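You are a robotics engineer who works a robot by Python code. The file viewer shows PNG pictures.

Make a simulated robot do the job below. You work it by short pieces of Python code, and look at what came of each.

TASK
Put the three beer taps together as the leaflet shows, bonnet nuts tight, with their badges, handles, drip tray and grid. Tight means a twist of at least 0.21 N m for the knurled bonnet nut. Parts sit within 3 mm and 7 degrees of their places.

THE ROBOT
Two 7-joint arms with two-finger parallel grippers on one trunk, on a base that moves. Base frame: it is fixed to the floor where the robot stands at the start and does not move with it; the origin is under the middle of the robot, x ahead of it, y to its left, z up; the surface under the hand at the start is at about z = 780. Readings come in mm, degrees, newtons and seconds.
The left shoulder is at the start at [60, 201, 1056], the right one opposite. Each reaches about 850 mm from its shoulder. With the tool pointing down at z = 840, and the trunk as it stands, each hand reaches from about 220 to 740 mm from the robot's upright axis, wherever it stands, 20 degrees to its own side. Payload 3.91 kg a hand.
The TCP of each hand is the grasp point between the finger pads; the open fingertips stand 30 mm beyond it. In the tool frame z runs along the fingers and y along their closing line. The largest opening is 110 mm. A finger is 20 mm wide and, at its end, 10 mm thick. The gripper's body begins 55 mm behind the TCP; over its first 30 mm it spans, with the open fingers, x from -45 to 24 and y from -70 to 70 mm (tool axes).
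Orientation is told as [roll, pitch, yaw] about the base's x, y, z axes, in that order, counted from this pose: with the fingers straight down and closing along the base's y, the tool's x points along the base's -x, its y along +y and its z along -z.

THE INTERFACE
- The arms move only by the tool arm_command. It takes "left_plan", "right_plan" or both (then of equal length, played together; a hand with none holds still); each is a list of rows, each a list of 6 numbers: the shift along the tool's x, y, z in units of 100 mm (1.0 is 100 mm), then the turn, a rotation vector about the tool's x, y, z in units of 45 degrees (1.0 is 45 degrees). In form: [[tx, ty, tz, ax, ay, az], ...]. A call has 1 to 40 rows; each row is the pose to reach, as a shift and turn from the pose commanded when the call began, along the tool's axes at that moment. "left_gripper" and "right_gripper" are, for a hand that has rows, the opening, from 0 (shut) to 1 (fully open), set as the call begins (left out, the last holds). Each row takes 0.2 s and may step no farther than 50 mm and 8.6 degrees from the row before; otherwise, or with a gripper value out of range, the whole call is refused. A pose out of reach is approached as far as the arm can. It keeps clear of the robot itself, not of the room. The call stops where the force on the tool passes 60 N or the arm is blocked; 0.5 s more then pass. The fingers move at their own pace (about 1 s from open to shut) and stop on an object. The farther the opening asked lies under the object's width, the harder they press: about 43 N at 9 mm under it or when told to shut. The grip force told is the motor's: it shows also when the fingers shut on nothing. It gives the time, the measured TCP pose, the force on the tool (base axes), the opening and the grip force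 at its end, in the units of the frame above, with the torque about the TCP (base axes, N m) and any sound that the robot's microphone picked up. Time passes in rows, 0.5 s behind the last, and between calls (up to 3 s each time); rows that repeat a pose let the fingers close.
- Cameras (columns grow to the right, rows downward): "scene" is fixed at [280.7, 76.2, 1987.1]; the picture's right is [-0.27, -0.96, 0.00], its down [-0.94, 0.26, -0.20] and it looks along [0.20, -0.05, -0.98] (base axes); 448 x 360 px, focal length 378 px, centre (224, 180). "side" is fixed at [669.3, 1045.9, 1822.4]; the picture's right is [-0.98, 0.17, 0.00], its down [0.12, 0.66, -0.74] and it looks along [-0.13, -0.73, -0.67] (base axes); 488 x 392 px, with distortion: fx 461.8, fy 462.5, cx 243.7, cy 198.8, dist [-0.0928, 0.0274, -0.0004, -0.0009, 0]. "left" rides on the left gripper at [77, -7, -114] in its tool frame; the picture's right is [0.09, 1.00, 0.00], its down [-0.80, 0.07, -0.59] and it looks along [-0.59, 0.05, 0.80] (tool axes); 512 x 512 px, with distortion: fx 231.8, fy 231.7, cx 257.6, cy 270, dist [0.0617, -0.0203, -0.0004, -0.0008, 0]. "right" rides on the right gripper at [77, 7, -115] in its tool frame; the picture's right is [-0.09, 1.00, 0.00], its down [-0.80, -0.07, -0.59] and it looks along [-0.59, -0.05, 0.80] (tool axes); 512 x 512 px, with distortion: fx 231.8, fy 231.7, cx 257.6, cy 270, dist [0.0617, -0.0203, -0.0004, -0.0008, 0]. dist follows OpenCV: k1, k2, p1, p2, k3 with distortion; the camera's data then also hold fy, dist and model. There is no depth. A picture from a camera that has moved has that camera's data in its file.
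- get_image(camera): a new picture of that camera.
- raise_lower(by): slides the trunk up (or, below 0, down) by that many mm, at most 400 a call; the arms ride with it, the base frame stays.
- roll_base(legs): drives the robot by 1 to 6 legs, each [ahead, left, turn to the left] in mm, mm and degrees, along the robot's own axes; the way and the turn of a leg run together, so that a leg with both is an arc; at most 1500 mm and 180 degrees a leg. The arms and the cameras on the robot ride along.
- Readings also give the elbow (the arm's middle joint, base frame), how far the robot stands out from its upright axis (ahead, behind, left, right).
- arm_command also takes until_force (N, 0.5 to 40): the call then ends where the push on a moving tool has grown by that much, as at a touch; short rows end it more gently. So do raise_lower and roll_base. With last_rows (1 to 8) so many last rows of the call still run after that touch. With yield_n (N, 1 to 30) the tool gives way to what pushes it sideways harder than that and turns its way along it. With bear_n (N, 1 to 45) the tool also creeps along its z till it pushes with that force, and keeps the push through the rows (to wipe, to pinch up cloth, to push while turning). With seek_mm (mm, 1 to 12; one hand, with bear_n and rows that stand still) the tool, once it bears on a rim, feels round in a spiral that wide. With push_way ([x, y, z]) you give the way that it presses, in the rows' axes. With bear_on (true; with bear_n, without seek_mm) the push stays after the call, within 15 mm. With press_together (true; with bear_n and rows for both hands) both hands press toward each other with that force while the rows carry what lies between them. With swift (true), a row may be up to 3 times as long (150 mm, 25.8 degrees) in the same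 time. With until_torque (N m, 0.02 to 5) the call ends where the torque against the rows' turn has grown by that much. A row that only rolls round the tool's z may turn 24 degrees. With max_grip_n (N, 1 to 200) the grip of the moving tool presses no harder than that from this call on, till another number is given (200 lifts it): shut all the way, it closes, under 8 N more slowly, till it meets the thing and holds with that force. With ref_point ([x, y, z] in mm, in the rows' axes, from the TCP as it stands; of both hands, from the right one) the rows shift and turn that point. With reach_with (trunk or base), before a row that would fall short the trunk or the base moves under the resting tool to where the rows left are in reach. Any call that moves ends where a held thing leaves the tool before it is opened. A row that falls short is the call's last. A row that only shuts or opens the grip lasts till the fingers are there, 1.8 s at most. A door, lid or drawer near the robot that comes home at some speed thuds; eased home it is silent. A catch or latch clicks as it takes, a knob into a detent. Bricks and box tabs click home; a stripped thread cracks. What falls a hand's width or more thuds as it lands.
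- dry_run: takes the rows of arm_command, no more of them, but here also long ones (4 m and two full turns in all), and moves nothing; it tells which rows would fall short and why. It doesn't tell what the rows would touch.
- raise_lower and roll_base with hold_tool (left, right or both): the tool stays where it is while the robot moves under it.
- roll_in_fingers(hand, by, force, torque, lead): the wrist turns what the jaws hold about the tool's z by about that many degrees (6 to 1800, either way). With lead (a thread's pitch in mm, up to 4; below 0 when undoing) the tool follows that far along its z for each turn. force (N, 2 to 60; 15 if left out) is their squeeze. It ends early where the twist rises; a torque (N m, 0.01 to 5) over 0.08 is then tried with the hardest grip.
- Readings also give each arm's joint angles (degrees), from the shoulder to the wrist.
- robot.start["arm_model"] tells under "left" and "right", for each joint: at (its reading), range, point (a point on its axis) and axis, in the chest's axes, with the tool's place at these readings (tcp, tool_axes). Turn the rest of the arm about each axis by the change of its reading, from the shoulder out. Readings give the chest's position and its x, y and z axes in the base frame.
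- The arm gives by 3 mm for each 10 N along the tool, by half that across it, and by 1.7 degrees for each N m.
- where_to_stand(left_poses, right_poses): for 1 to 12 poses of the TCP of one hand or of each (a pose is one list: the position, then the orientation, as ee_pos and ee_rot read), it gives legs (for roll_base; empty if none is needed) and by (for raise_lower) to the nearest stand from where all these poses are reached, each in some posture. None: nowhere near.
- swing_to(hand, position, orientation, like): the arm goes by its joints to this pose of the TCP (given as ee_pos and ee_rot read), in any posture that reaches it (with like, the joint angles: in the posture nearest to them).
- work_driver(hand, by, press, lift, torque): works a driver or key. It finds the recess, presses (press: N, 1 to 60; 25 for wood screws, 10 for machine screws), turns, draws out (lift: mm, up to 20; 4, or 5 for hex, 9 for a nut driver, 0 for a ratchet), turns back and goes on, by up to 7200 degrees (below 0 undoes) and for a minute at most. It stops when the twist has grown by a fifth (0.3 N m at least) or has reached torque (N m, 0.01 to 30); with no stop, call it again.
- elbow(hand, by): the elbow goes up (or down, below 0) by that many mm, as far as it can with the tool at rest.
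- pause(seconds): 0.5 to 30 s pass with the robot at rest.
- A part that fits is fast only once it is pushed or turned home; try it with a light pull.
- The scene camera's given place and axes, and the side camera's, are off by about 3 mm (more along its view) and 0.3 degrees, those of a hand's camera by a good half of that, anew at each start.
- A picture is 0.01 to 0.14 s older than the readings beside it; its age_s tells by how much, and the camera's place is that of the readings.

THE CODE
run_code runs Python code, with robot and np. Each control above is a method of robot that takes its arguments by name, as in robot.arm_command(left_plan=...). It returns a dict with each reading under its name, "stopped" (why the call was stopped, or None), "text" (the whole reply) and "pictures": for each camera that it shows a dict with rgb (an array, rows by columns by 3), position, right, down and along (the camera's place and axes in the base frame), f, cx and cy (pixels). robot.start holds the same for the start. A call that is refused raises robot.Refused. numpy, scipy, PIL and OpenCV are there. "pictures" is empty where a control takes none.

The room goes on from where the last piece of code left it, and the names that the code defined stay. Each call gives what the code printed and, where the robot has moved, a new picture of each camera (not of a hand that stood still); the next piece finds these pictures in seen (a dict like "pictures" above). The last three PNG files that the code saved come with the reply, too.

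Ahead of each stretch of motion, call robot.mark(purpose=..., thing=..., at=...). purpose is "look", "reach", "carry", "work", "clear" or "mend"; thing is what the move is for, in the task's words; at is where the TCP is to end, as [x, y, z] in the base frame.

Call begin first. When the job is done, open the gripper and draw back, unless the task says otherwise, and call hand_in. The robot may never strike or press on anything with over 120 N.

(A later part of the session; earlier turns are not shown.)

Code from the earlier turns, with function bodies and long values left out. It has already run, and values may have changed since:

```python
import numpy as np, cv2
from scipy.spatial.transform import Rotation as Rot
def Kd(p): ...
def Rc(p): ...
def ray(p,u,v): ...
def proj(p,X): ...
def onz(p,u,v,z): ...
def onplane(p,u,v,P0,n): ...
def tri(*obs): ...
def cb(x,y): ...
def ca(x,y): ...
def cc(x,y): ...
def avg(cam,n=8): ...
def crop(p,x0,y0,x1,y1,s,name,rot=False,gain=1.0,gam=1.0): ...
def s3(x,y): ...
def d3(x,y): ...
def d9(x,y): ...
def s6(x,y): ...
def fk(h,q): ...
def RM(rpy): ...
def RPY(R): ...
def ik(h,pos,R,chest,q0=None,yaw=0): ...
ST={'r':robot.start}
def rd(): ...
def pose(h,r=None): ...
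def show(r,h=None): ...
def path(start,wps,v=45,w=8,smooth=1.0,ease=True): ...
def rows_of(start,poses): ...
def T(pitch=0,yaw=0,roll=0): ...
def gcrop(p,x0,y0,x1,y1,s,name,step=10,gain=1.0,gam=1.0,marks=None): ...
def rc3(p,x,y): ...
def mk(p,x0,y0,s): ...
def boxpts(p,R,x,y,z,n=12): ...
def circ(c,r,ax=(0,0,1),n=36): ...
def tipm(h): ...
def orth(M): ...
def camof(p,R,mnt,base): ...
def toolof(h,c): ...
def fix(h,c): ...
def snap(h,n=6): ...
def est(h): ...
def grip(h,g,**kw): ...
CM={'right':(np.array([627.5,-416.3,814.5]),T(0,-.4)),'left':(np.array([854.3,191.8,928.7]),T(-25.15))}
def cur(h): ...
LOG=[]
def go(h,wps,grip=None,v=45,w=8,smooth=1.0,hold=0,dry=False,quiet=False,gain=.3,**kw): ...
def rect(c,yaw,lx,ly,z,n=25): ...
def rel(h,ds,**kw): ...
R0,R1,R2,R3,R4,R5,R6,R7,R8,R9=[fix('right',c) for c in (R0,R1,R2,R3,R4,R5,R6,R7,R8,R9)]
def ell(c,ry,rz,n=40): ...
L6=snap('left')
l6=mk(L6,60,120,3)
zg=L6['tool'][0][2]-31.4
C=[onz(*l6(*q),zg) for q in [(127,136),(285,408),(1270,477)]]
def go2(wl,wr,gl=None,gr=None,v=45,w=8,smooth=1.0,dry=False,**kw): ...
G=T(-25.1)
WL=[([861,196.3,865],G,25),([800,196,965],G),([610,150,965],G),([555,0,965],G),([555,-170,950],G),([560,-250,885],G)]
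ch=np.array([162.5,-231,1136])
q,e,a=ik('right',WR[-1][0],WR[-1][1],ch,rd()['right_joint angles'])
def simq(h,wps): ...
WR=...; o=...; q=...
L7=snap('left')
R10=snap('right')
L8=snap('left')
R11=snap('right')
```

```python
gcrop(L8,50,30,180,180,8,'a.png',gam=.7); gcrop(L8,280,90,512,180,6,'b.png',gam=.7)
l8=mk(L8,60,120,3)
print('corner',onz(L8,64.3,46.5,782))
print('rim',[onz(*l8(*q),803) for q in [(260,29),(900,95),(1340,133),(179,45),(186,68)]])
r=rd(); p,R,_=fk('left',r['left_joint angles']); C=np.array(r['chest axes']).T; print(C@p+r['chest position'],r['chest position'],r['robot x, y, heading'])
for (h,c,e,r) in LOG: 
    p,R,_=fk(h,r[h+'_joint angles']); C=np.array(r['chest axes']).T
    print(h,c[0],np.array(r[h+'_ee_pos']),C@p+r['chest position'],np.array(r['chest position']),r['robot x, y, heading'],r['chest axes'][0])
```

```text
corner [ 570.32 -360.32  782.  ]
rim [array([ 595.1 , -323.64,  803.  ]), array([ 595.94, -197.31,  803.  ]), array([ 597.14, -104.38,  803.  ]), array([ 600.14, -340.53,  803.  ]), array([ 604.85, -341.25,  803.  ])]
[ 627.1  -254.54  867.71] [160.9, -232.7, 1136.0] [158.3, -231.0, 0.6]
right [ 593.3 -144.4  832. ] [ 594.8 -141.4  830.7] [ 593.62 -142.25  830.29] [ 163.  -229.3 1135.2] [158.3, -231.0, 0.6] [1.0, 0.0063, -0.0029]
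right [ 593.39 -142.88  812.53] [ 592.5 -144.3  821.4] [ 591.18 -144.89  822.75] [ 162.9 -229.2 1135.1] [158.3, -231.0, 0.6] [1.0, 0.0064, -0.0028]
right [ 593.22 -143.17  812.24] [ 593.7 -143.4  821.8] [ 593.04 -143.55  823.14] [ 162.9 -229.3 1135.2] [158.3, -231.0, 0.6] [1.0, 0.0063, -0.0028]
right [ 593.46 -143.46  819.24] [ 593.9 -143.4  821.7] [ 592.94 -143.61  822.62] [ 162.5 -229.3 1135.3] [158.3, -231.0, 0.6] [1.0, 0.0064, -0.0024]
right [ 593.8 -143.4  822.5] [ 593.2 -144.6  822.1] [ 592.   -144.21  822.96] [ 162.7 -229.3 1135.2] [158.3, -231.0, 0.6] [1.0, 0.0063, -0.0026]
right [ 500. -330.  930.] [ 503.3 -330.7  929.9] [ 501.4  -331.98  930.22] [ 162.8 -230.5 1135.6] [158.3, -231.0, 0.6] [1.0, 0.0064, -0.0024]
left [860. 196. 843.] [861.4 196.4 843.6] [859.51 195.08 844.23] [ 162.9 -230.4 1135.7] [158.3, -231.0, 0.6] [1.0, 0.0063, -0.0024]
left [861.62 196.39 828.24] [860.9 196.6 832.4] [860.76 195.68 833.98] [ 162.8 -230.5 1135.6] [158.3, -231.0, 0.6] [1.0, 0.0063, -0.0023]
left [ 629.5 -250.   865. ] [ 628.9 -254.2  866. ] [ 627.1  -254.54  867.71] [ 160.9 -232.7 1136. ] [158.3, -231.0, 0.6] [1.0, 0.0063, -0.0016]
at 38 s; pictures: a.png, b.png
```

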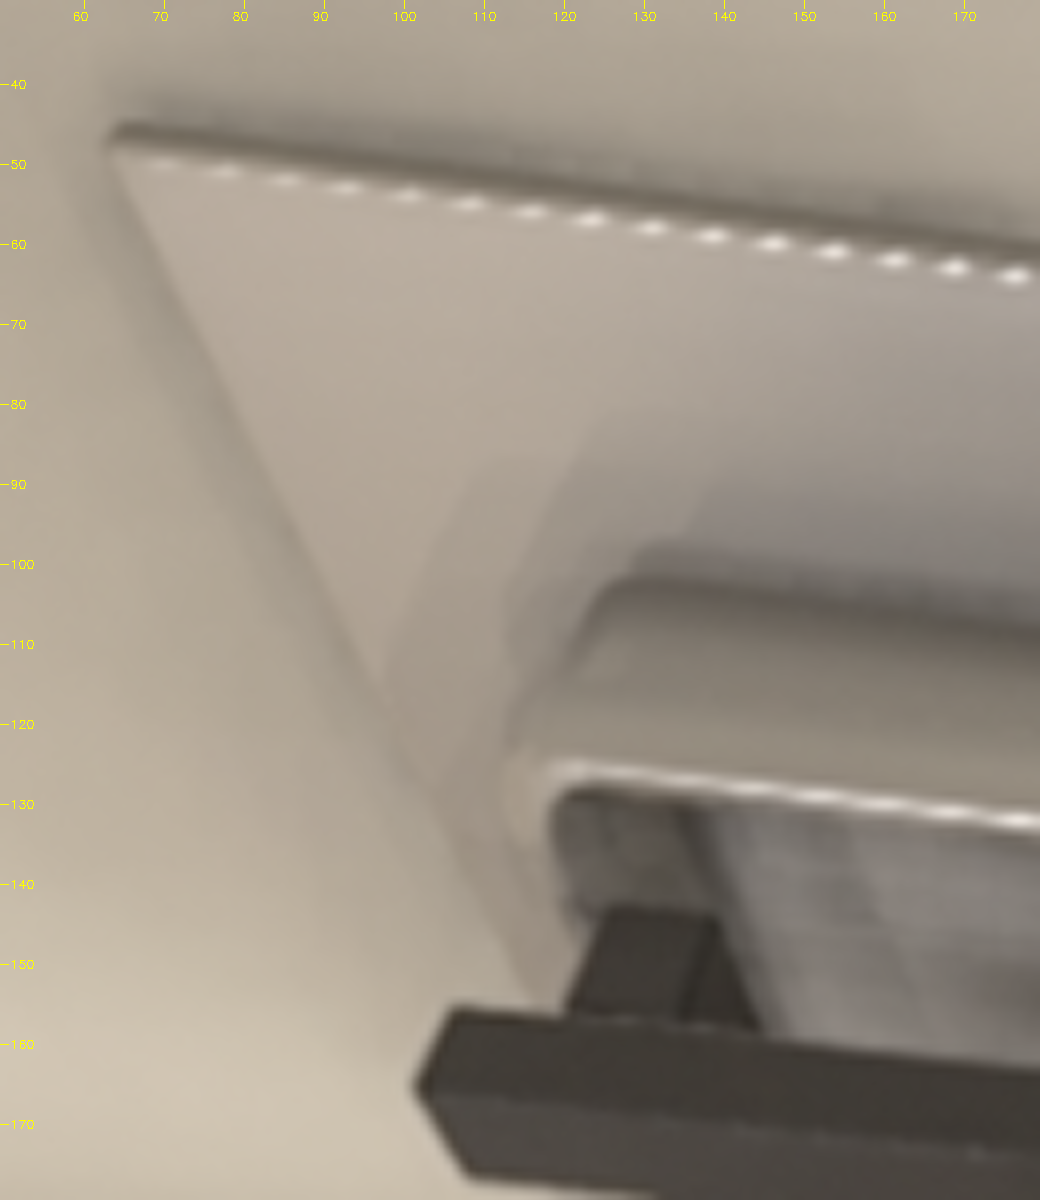

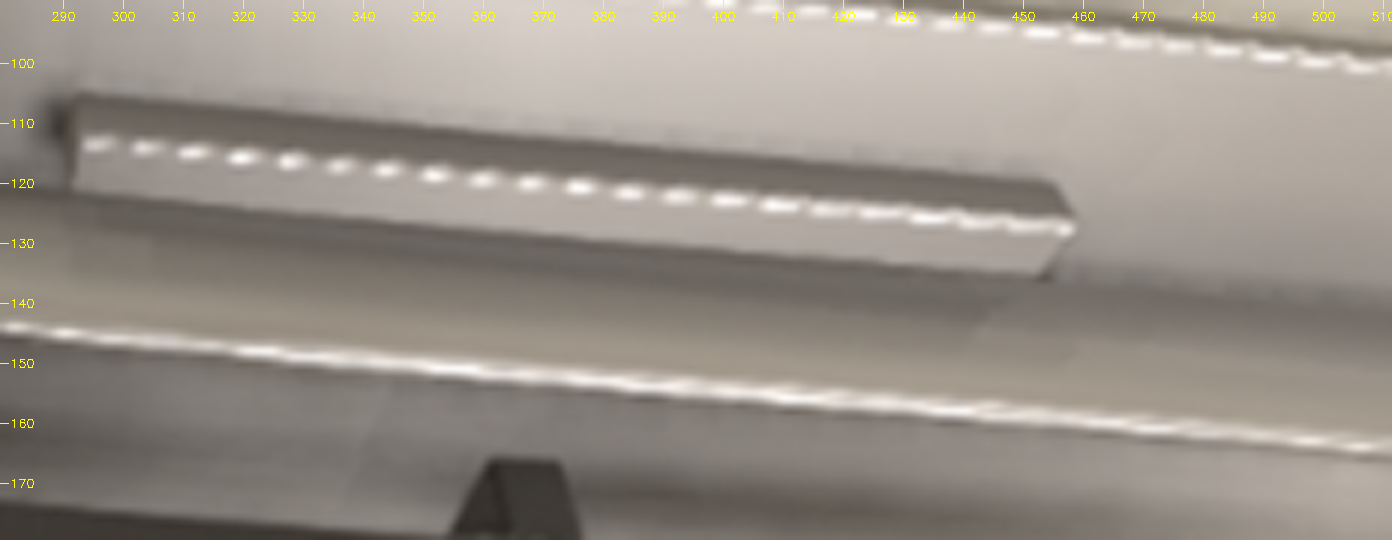

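```python
CM['left']=est('left')
rel('left',[(1,4.2,-2,4),(1,4.2,-22,6),(1,4.2,-34,3)],until_force=5)
L9=snap('left'); R12=snap('right'); print(L9['tool'][0])
gcrop(L9,40,40,512,300,3,'a.png',gam=.7,step=20)
gcrop(R12,240,130,400,260,8,'b.png',gam=.7)
gcrop(avg('side',6),160,130,240,230,10,'c.png',gam=.8)
```

```text
left pos [629.2, -247.7, 856.6] rot [-0.3, -25.4, 0.3] F [0.3, -1.3, -2.5] T [-0.08, 0.04, 0.03] open 7.7 grip 43.4
  t 40.0 stopped stopped in row 5 (left hand): the force on the tool changed by as much as was asked; the commanded pose now lies on the row's line, as far along as the tool got ["left joints allow a turn about the tool's z of: [290.0, -290.0]", "stopped in row 5 (left hand): the force on the tool changed by as much as was asked; the commanded pose now lies on the row's line, as far along as the tool got"]
  est-cmd [-1.07  2.13 25.1 ] [-0.62 -0.44  0.14]
[ 628.25 -248.41  858.09]
at 40 s; pictures: scene, left, side, a.png, b.png, c.png
```

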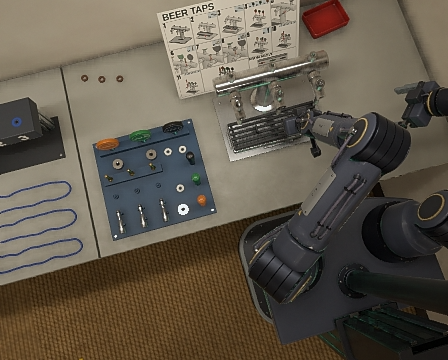

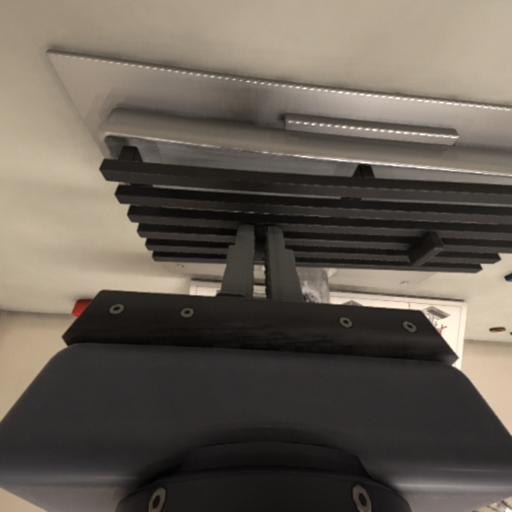

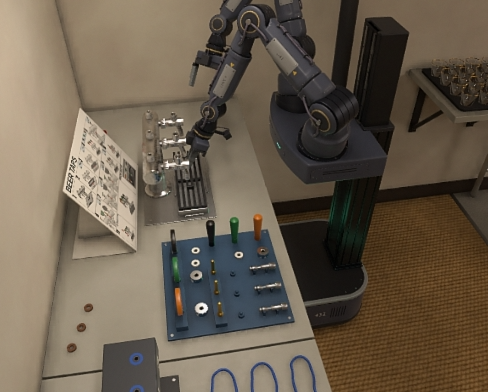

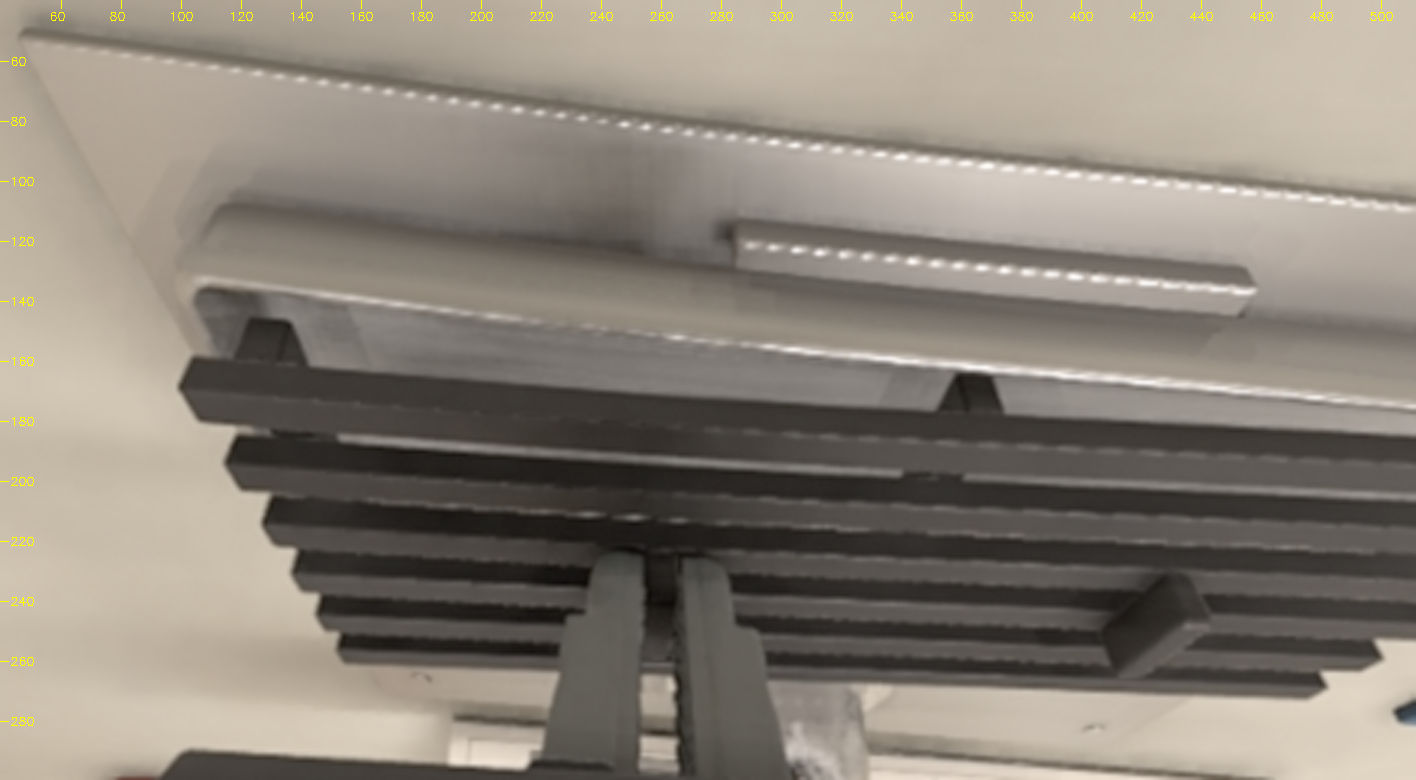

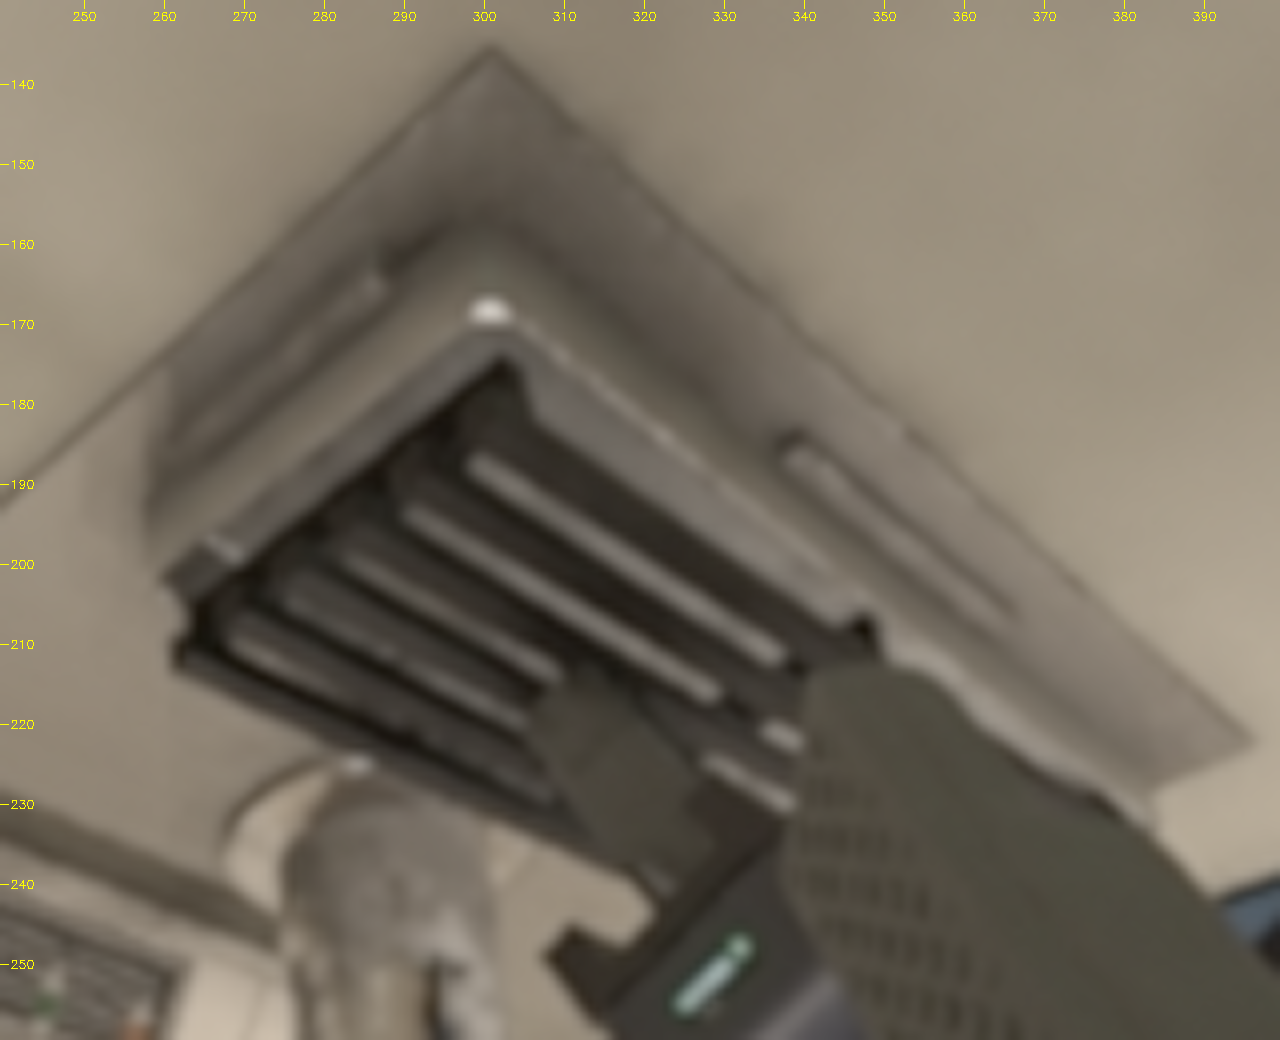

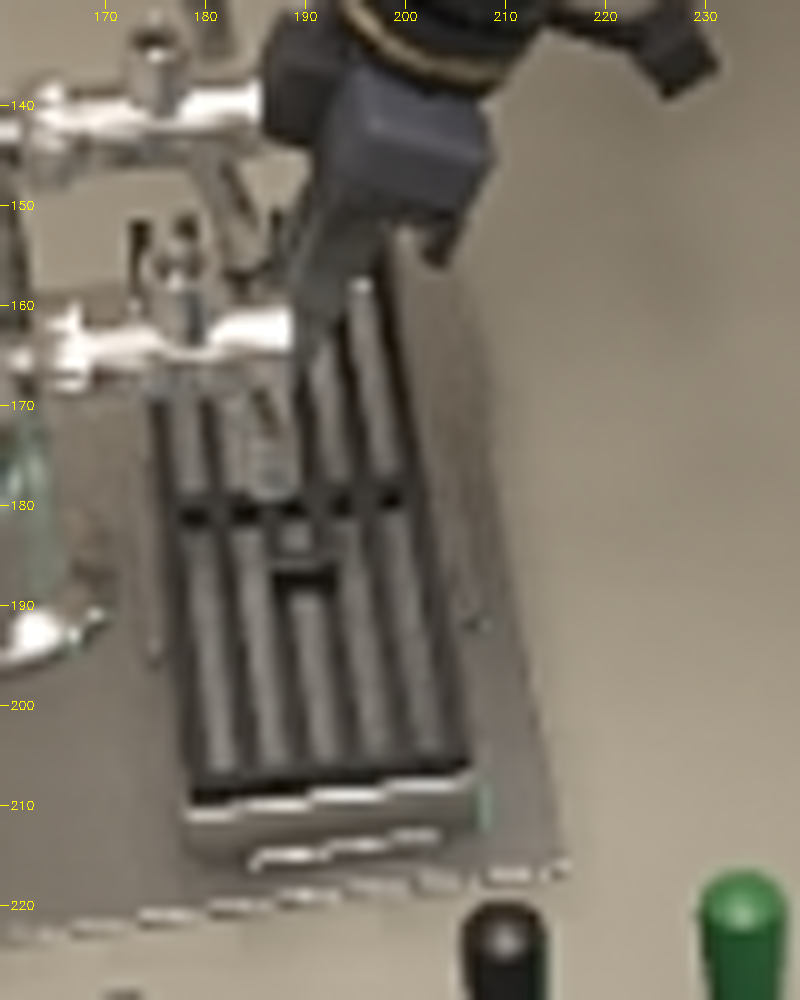

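```python
l9=mk(L9,40,40,3); r12=mk(R12,240,130,8); r9=mk(R9,0,0,3)
print('front inner corner',tri(l9(194,291),r12(492,330)))
print('rib front bottom',tri(l9(255,320),r12(502,360)))
print('mid rib',tri(l9(962,376),r12(866,615)))
print('bar far corner',tri(l9(340,662),r12(176,664)))
print('bar near corner',tri(l9(180,386),r12(480,435)))
for z in (803,807): print(z,'R12 back rim corner',onz(*r12(160,580),z),'front',onz(*r12(492,328),z),'| R9',onz(*r9(405,818),z),onz(*r9(500,890),z))
print('R10 back corner',tri(rc3(R10,760,290),r9(405,818)))
gcrop(R12,245,185,300,230,22,'a.png',gam=.6,step=5); gcrop(R10,245,185,300,230,22,'b.png',gam=.6,step=5)
gcrop(avg('scene',8),215,95,335,165,11,'c.png',gam=.7)
```

```text
front inner corner (array([ 594.12, -335.92,  808.49]), array([0.56, 0.56]))
rib front bottom (array([ 598.48, -327.81,  807.64]), array([0.09, 0.09]))
mid rib (array([ 599.56, -190.61,  799.94]), array([0.63, 0.63]))
bar far corner (array([ 685.18, -334.84,  829.59]), array([1.25, 1.25]))
bar near corner (array([ 599.98, -334.83,  827.12]), array([1.48, 1.48]))
803 R12 back rim corner [ 688.69 -334.47  803.  ] front [ 597.41 -331.36  803.  ] | R9 [ 692.33 -334.84  803.  ] [ 691.36 -283.08  803.  ]
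807 R12 back rim corner [ 685.23 -337.79  807.  ] front [ 595.26 -334.72  807.  ] | R9 [ 688.47 -335.83  807.  ] [ 687.52 -284.93  807.  ]
R10 back corner (array([ 691.78, -334.97,  803.26]), array([0.22, 0.22]))
at 40 s; pictures: a.png, b.png, c.png
```

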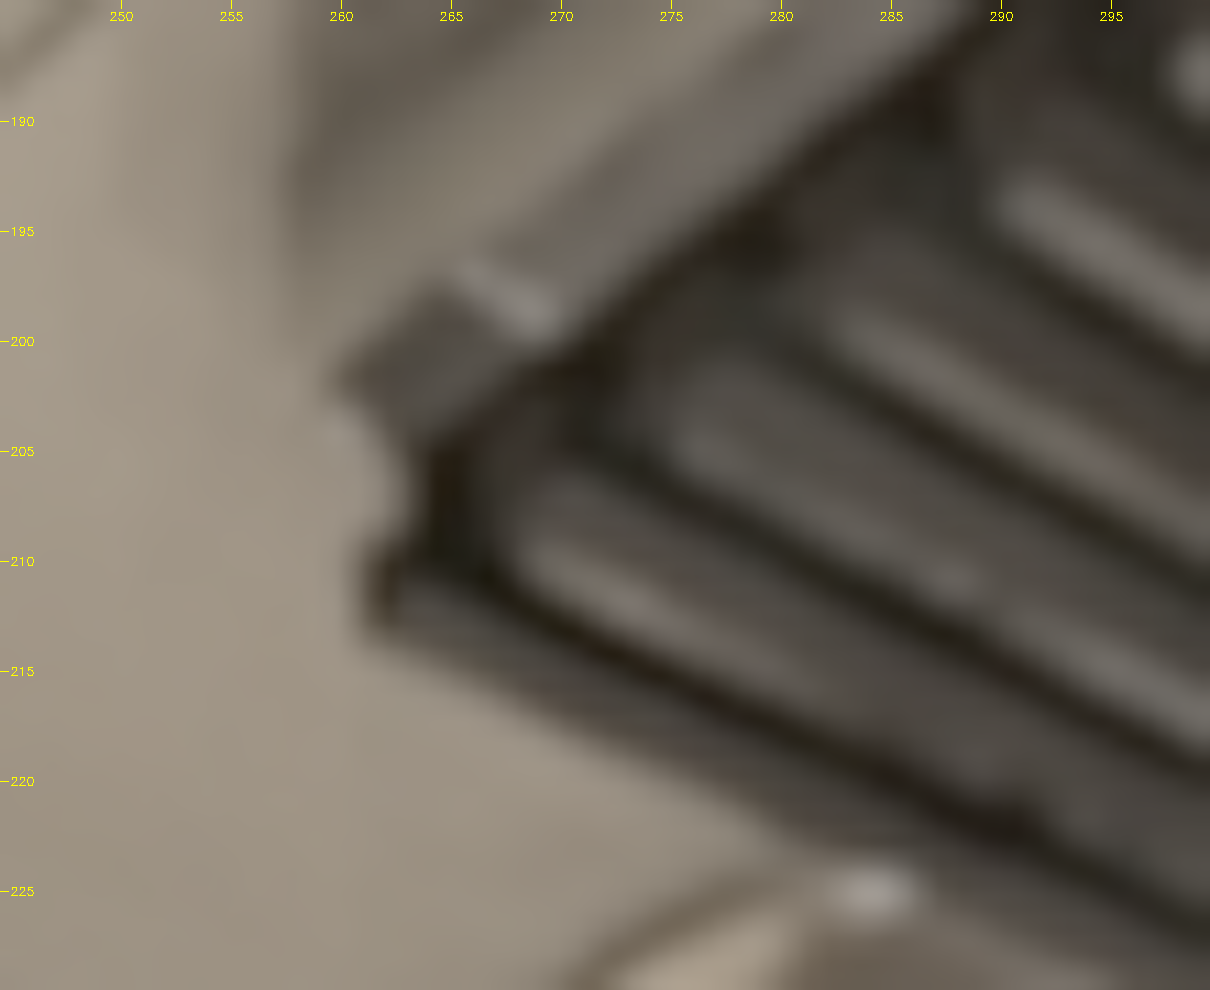

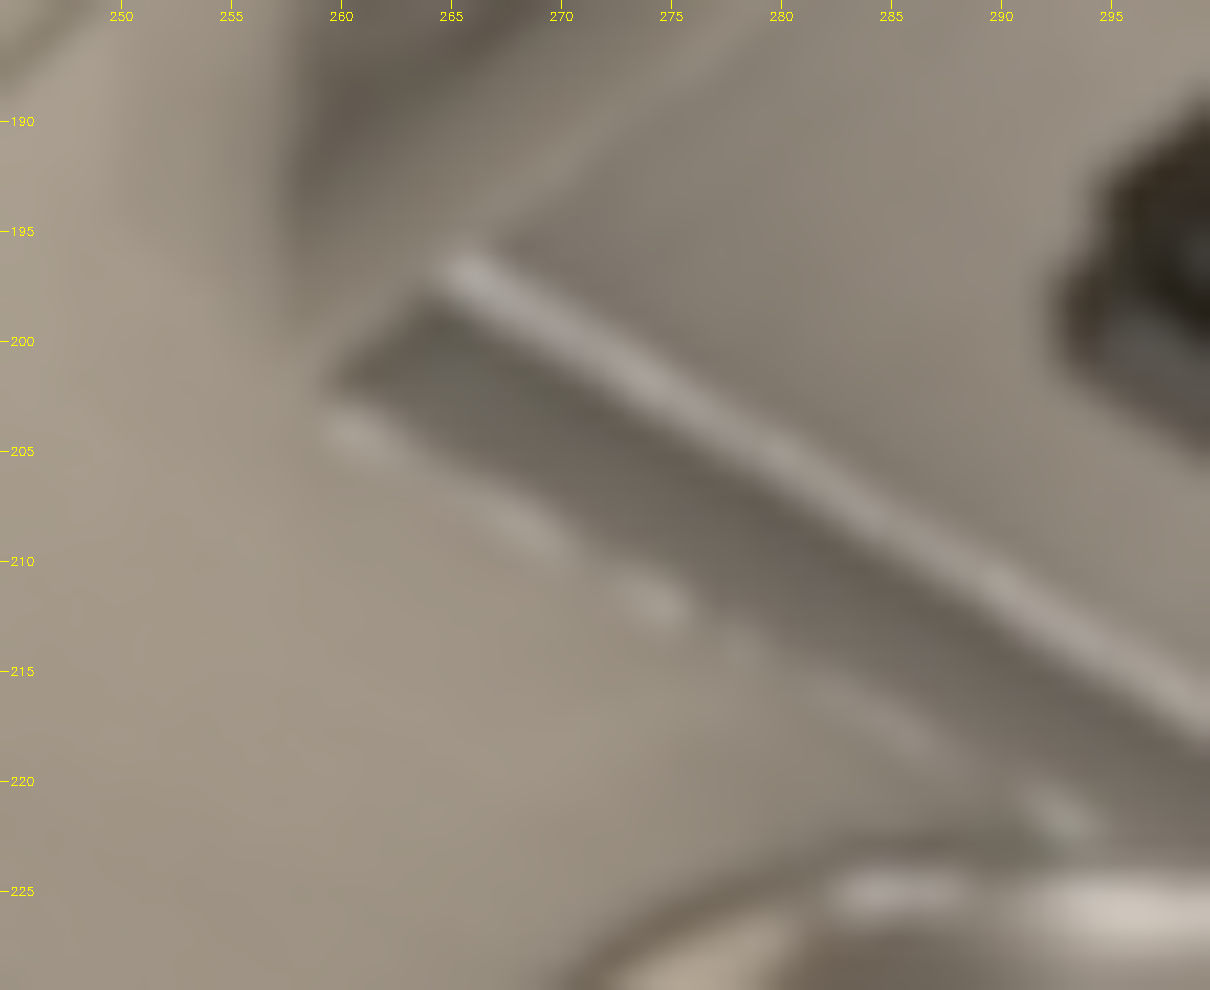

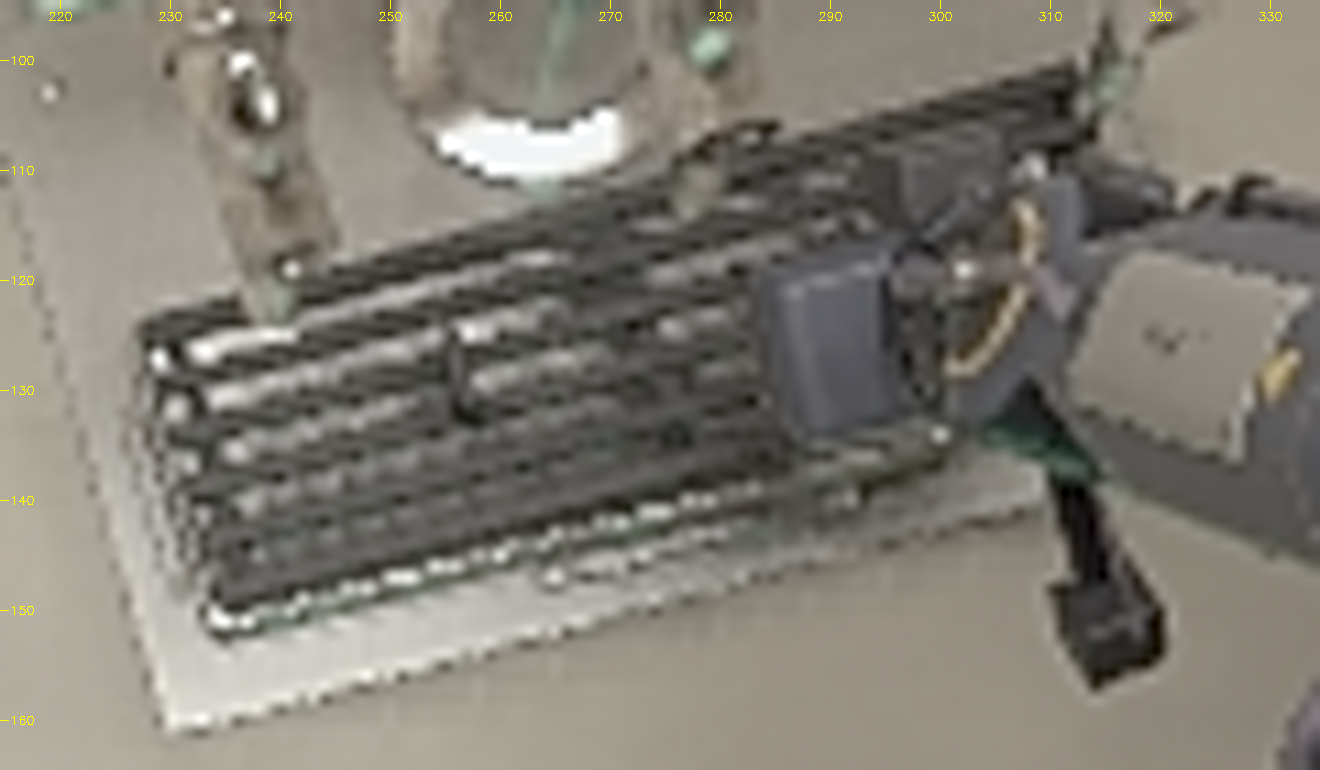

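```python
robot.mark(purpose='mend',thing='grid',at=[626,-249,838])
p,R=est('left'); CM['left']=(p,R)
Rl=Rot.from_euler('xz',[2.2,-.4],degrees=True).as_matrix()@R
go('left',[(p+[-3,-0.5,1.5],R,2),(p+[-3,-1.5,-10],Rl,4),(p+[-3,-1.5,-24],Rl,3)],until_force=5)
L9=snap('left'); R12=snap('right'); print(L9['tool'][0])
gcrop(L9,20,40,512,300,3,'a.png',gam=.7,step=20)
gcrop(R12,240,130,400,260,8,'b.png',gam=.7)
gcrop(avg('side',6),160,130,240,230,10,'c.png',gam=.8)
```

```text
left pos [626.7, -250.6, 842.5] rot [2.2, -25.3, -1.0] F [-0.4, -0.3, -0.8] T [-0.18, 0.05, 0.01] open 7.3 grip 42.5
  t 42.5 stopped stopped in row 10 (left hand): the force on the tool changed by as much as was asked; the commanded pose now lies on the row's line, as far along as the tool got ["left joints allow a turn about the tool's z of: [290.0, -200.0]", "stopped in row 10 (left hand): the force on the tool changed by as much as was asked; the commanded pose now lies on the row's line, as far along as the tool got"]
  est-cmd [ 1.96 -0.85  9.13] [0.01 0.13 0.23]
[ 628.66 -250.22  842.46]
at 43 s; pictures: scene, left, side, a.png, b.png, c.png
```

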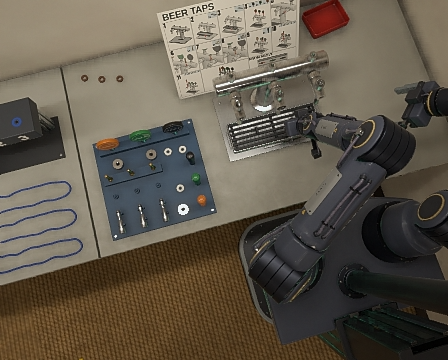

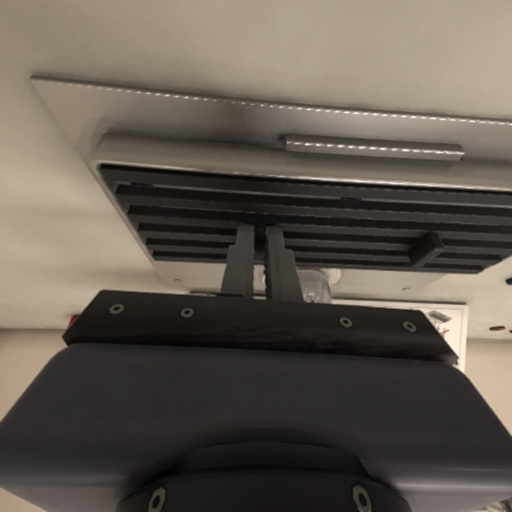

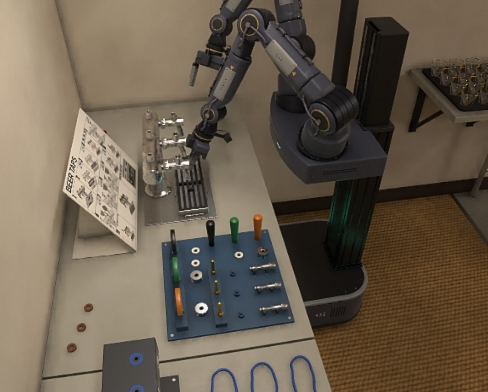

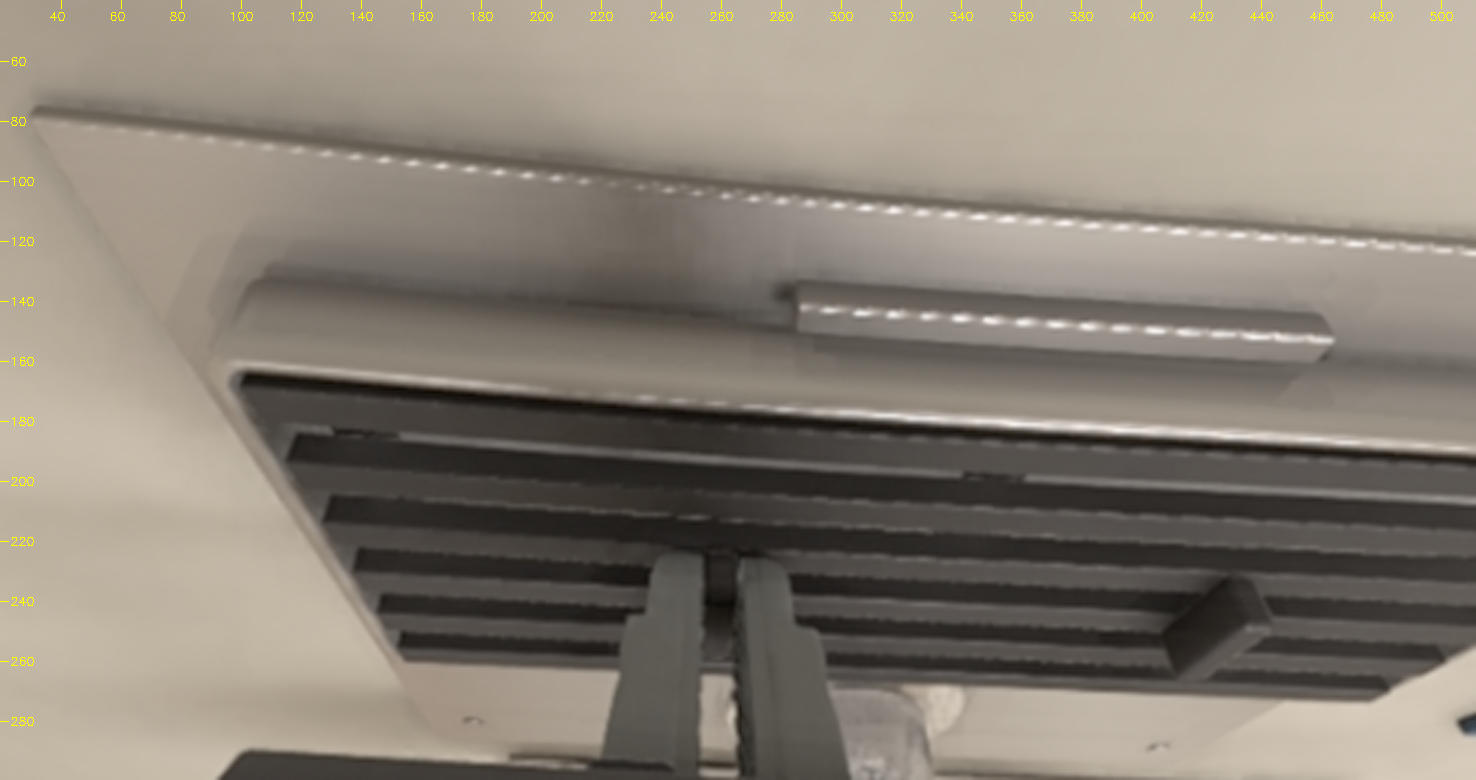

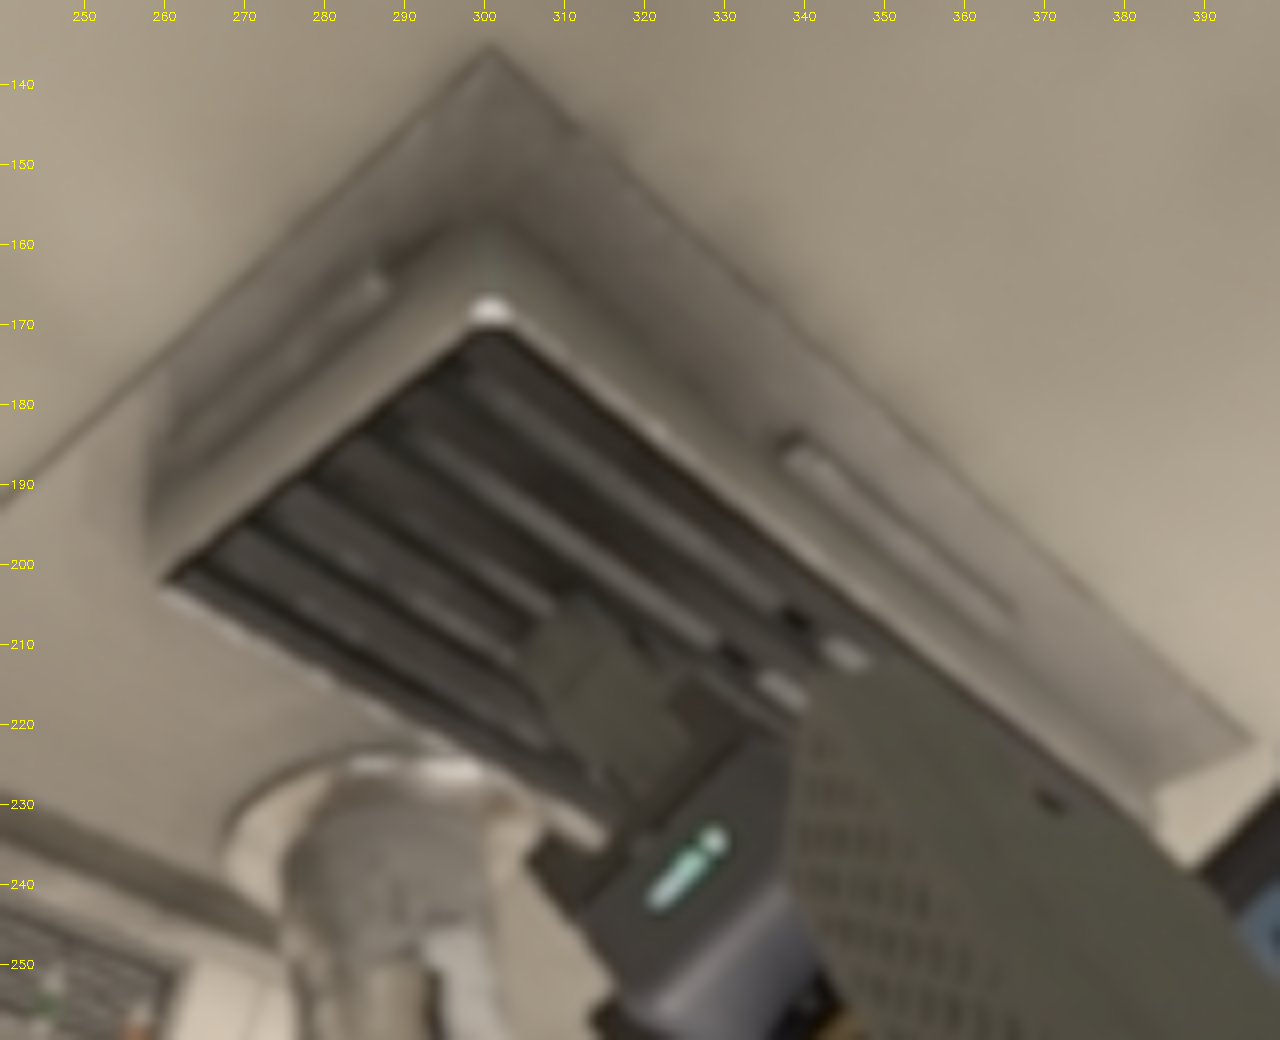

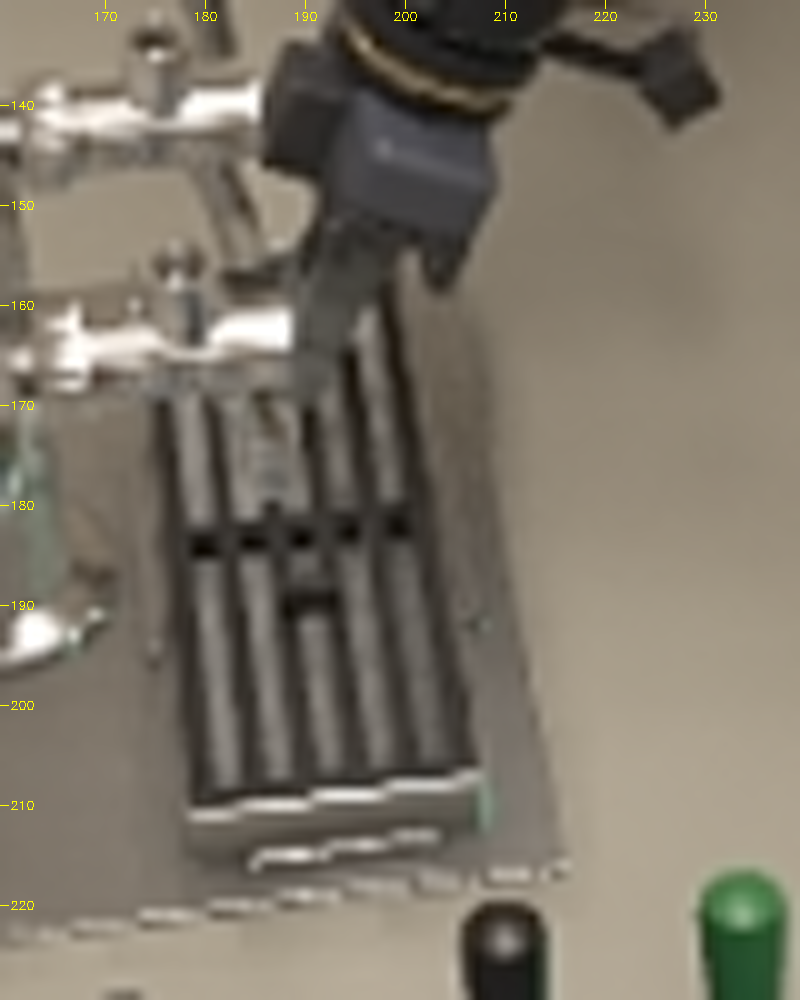

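```python
robot.mark(purpose='clear',thing='grid',at=[590,-245,890])
CM['left']=est('left'); p,R=CM['left']
go('left',[(p+[0,0,.5],R,.3),(p+[-12,0,25],R,15),([590,-245,890],T(-25))],grip=.25)
L10=snap('left'); R13=snap('right')
robot.mark(purpose='reach',thing='black badge',at=[713,128,870])
go('left',[([560,-170,960],T(-18)),([580,40,1010],T(-5)),([690,122,985],T(0)),([713,128,945],T(0),30)],grip=.75)
L11=snap('left'); print(L11['tool'][0])
gcrop(L10,20,40,512,300,3,'a.png',gam=.7,step=20)
gcrop(L11,130,20,512,300,4,'b.png',gam=.7,step=20)
gcrop(avg('scene',8),215,95,335,165,11,'c.png',gam=.7)
```

```text
left pos [588.4, -246.5, 889.0] rot [0.3, -24.9, -0.8] F [0.9, -0.5, 0.1] T [-0.02, 0.02, -0.03] open 27.0 grip 0.1
  t 44.6 stopped None ["left joints allow a turn about the tool's z of: [290.0, -290.0]"]
  est-cmd [-1.01 -1.6  -0.57] [ 0.29  0.16 -0.65]
left pos [713.8, 128.9, 943.2] rot [0.0, 0.2, -0.3] F [0.4, -1.2, 0.0] T [0.02, -0.01, 0.0] open 83.0 grip 0.1
  t 48.3 stopped None ["left joints allow a turn about the tool's z of: [180.0, -220.0]"]
  est-cmd [ 1.21  0.93 -1.02] [ 0.05  0.15 -0.28]
[714.62 128.96 944.77]
at 48 s; pictures: scene, left, side, a.png, b.png, c.png
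```

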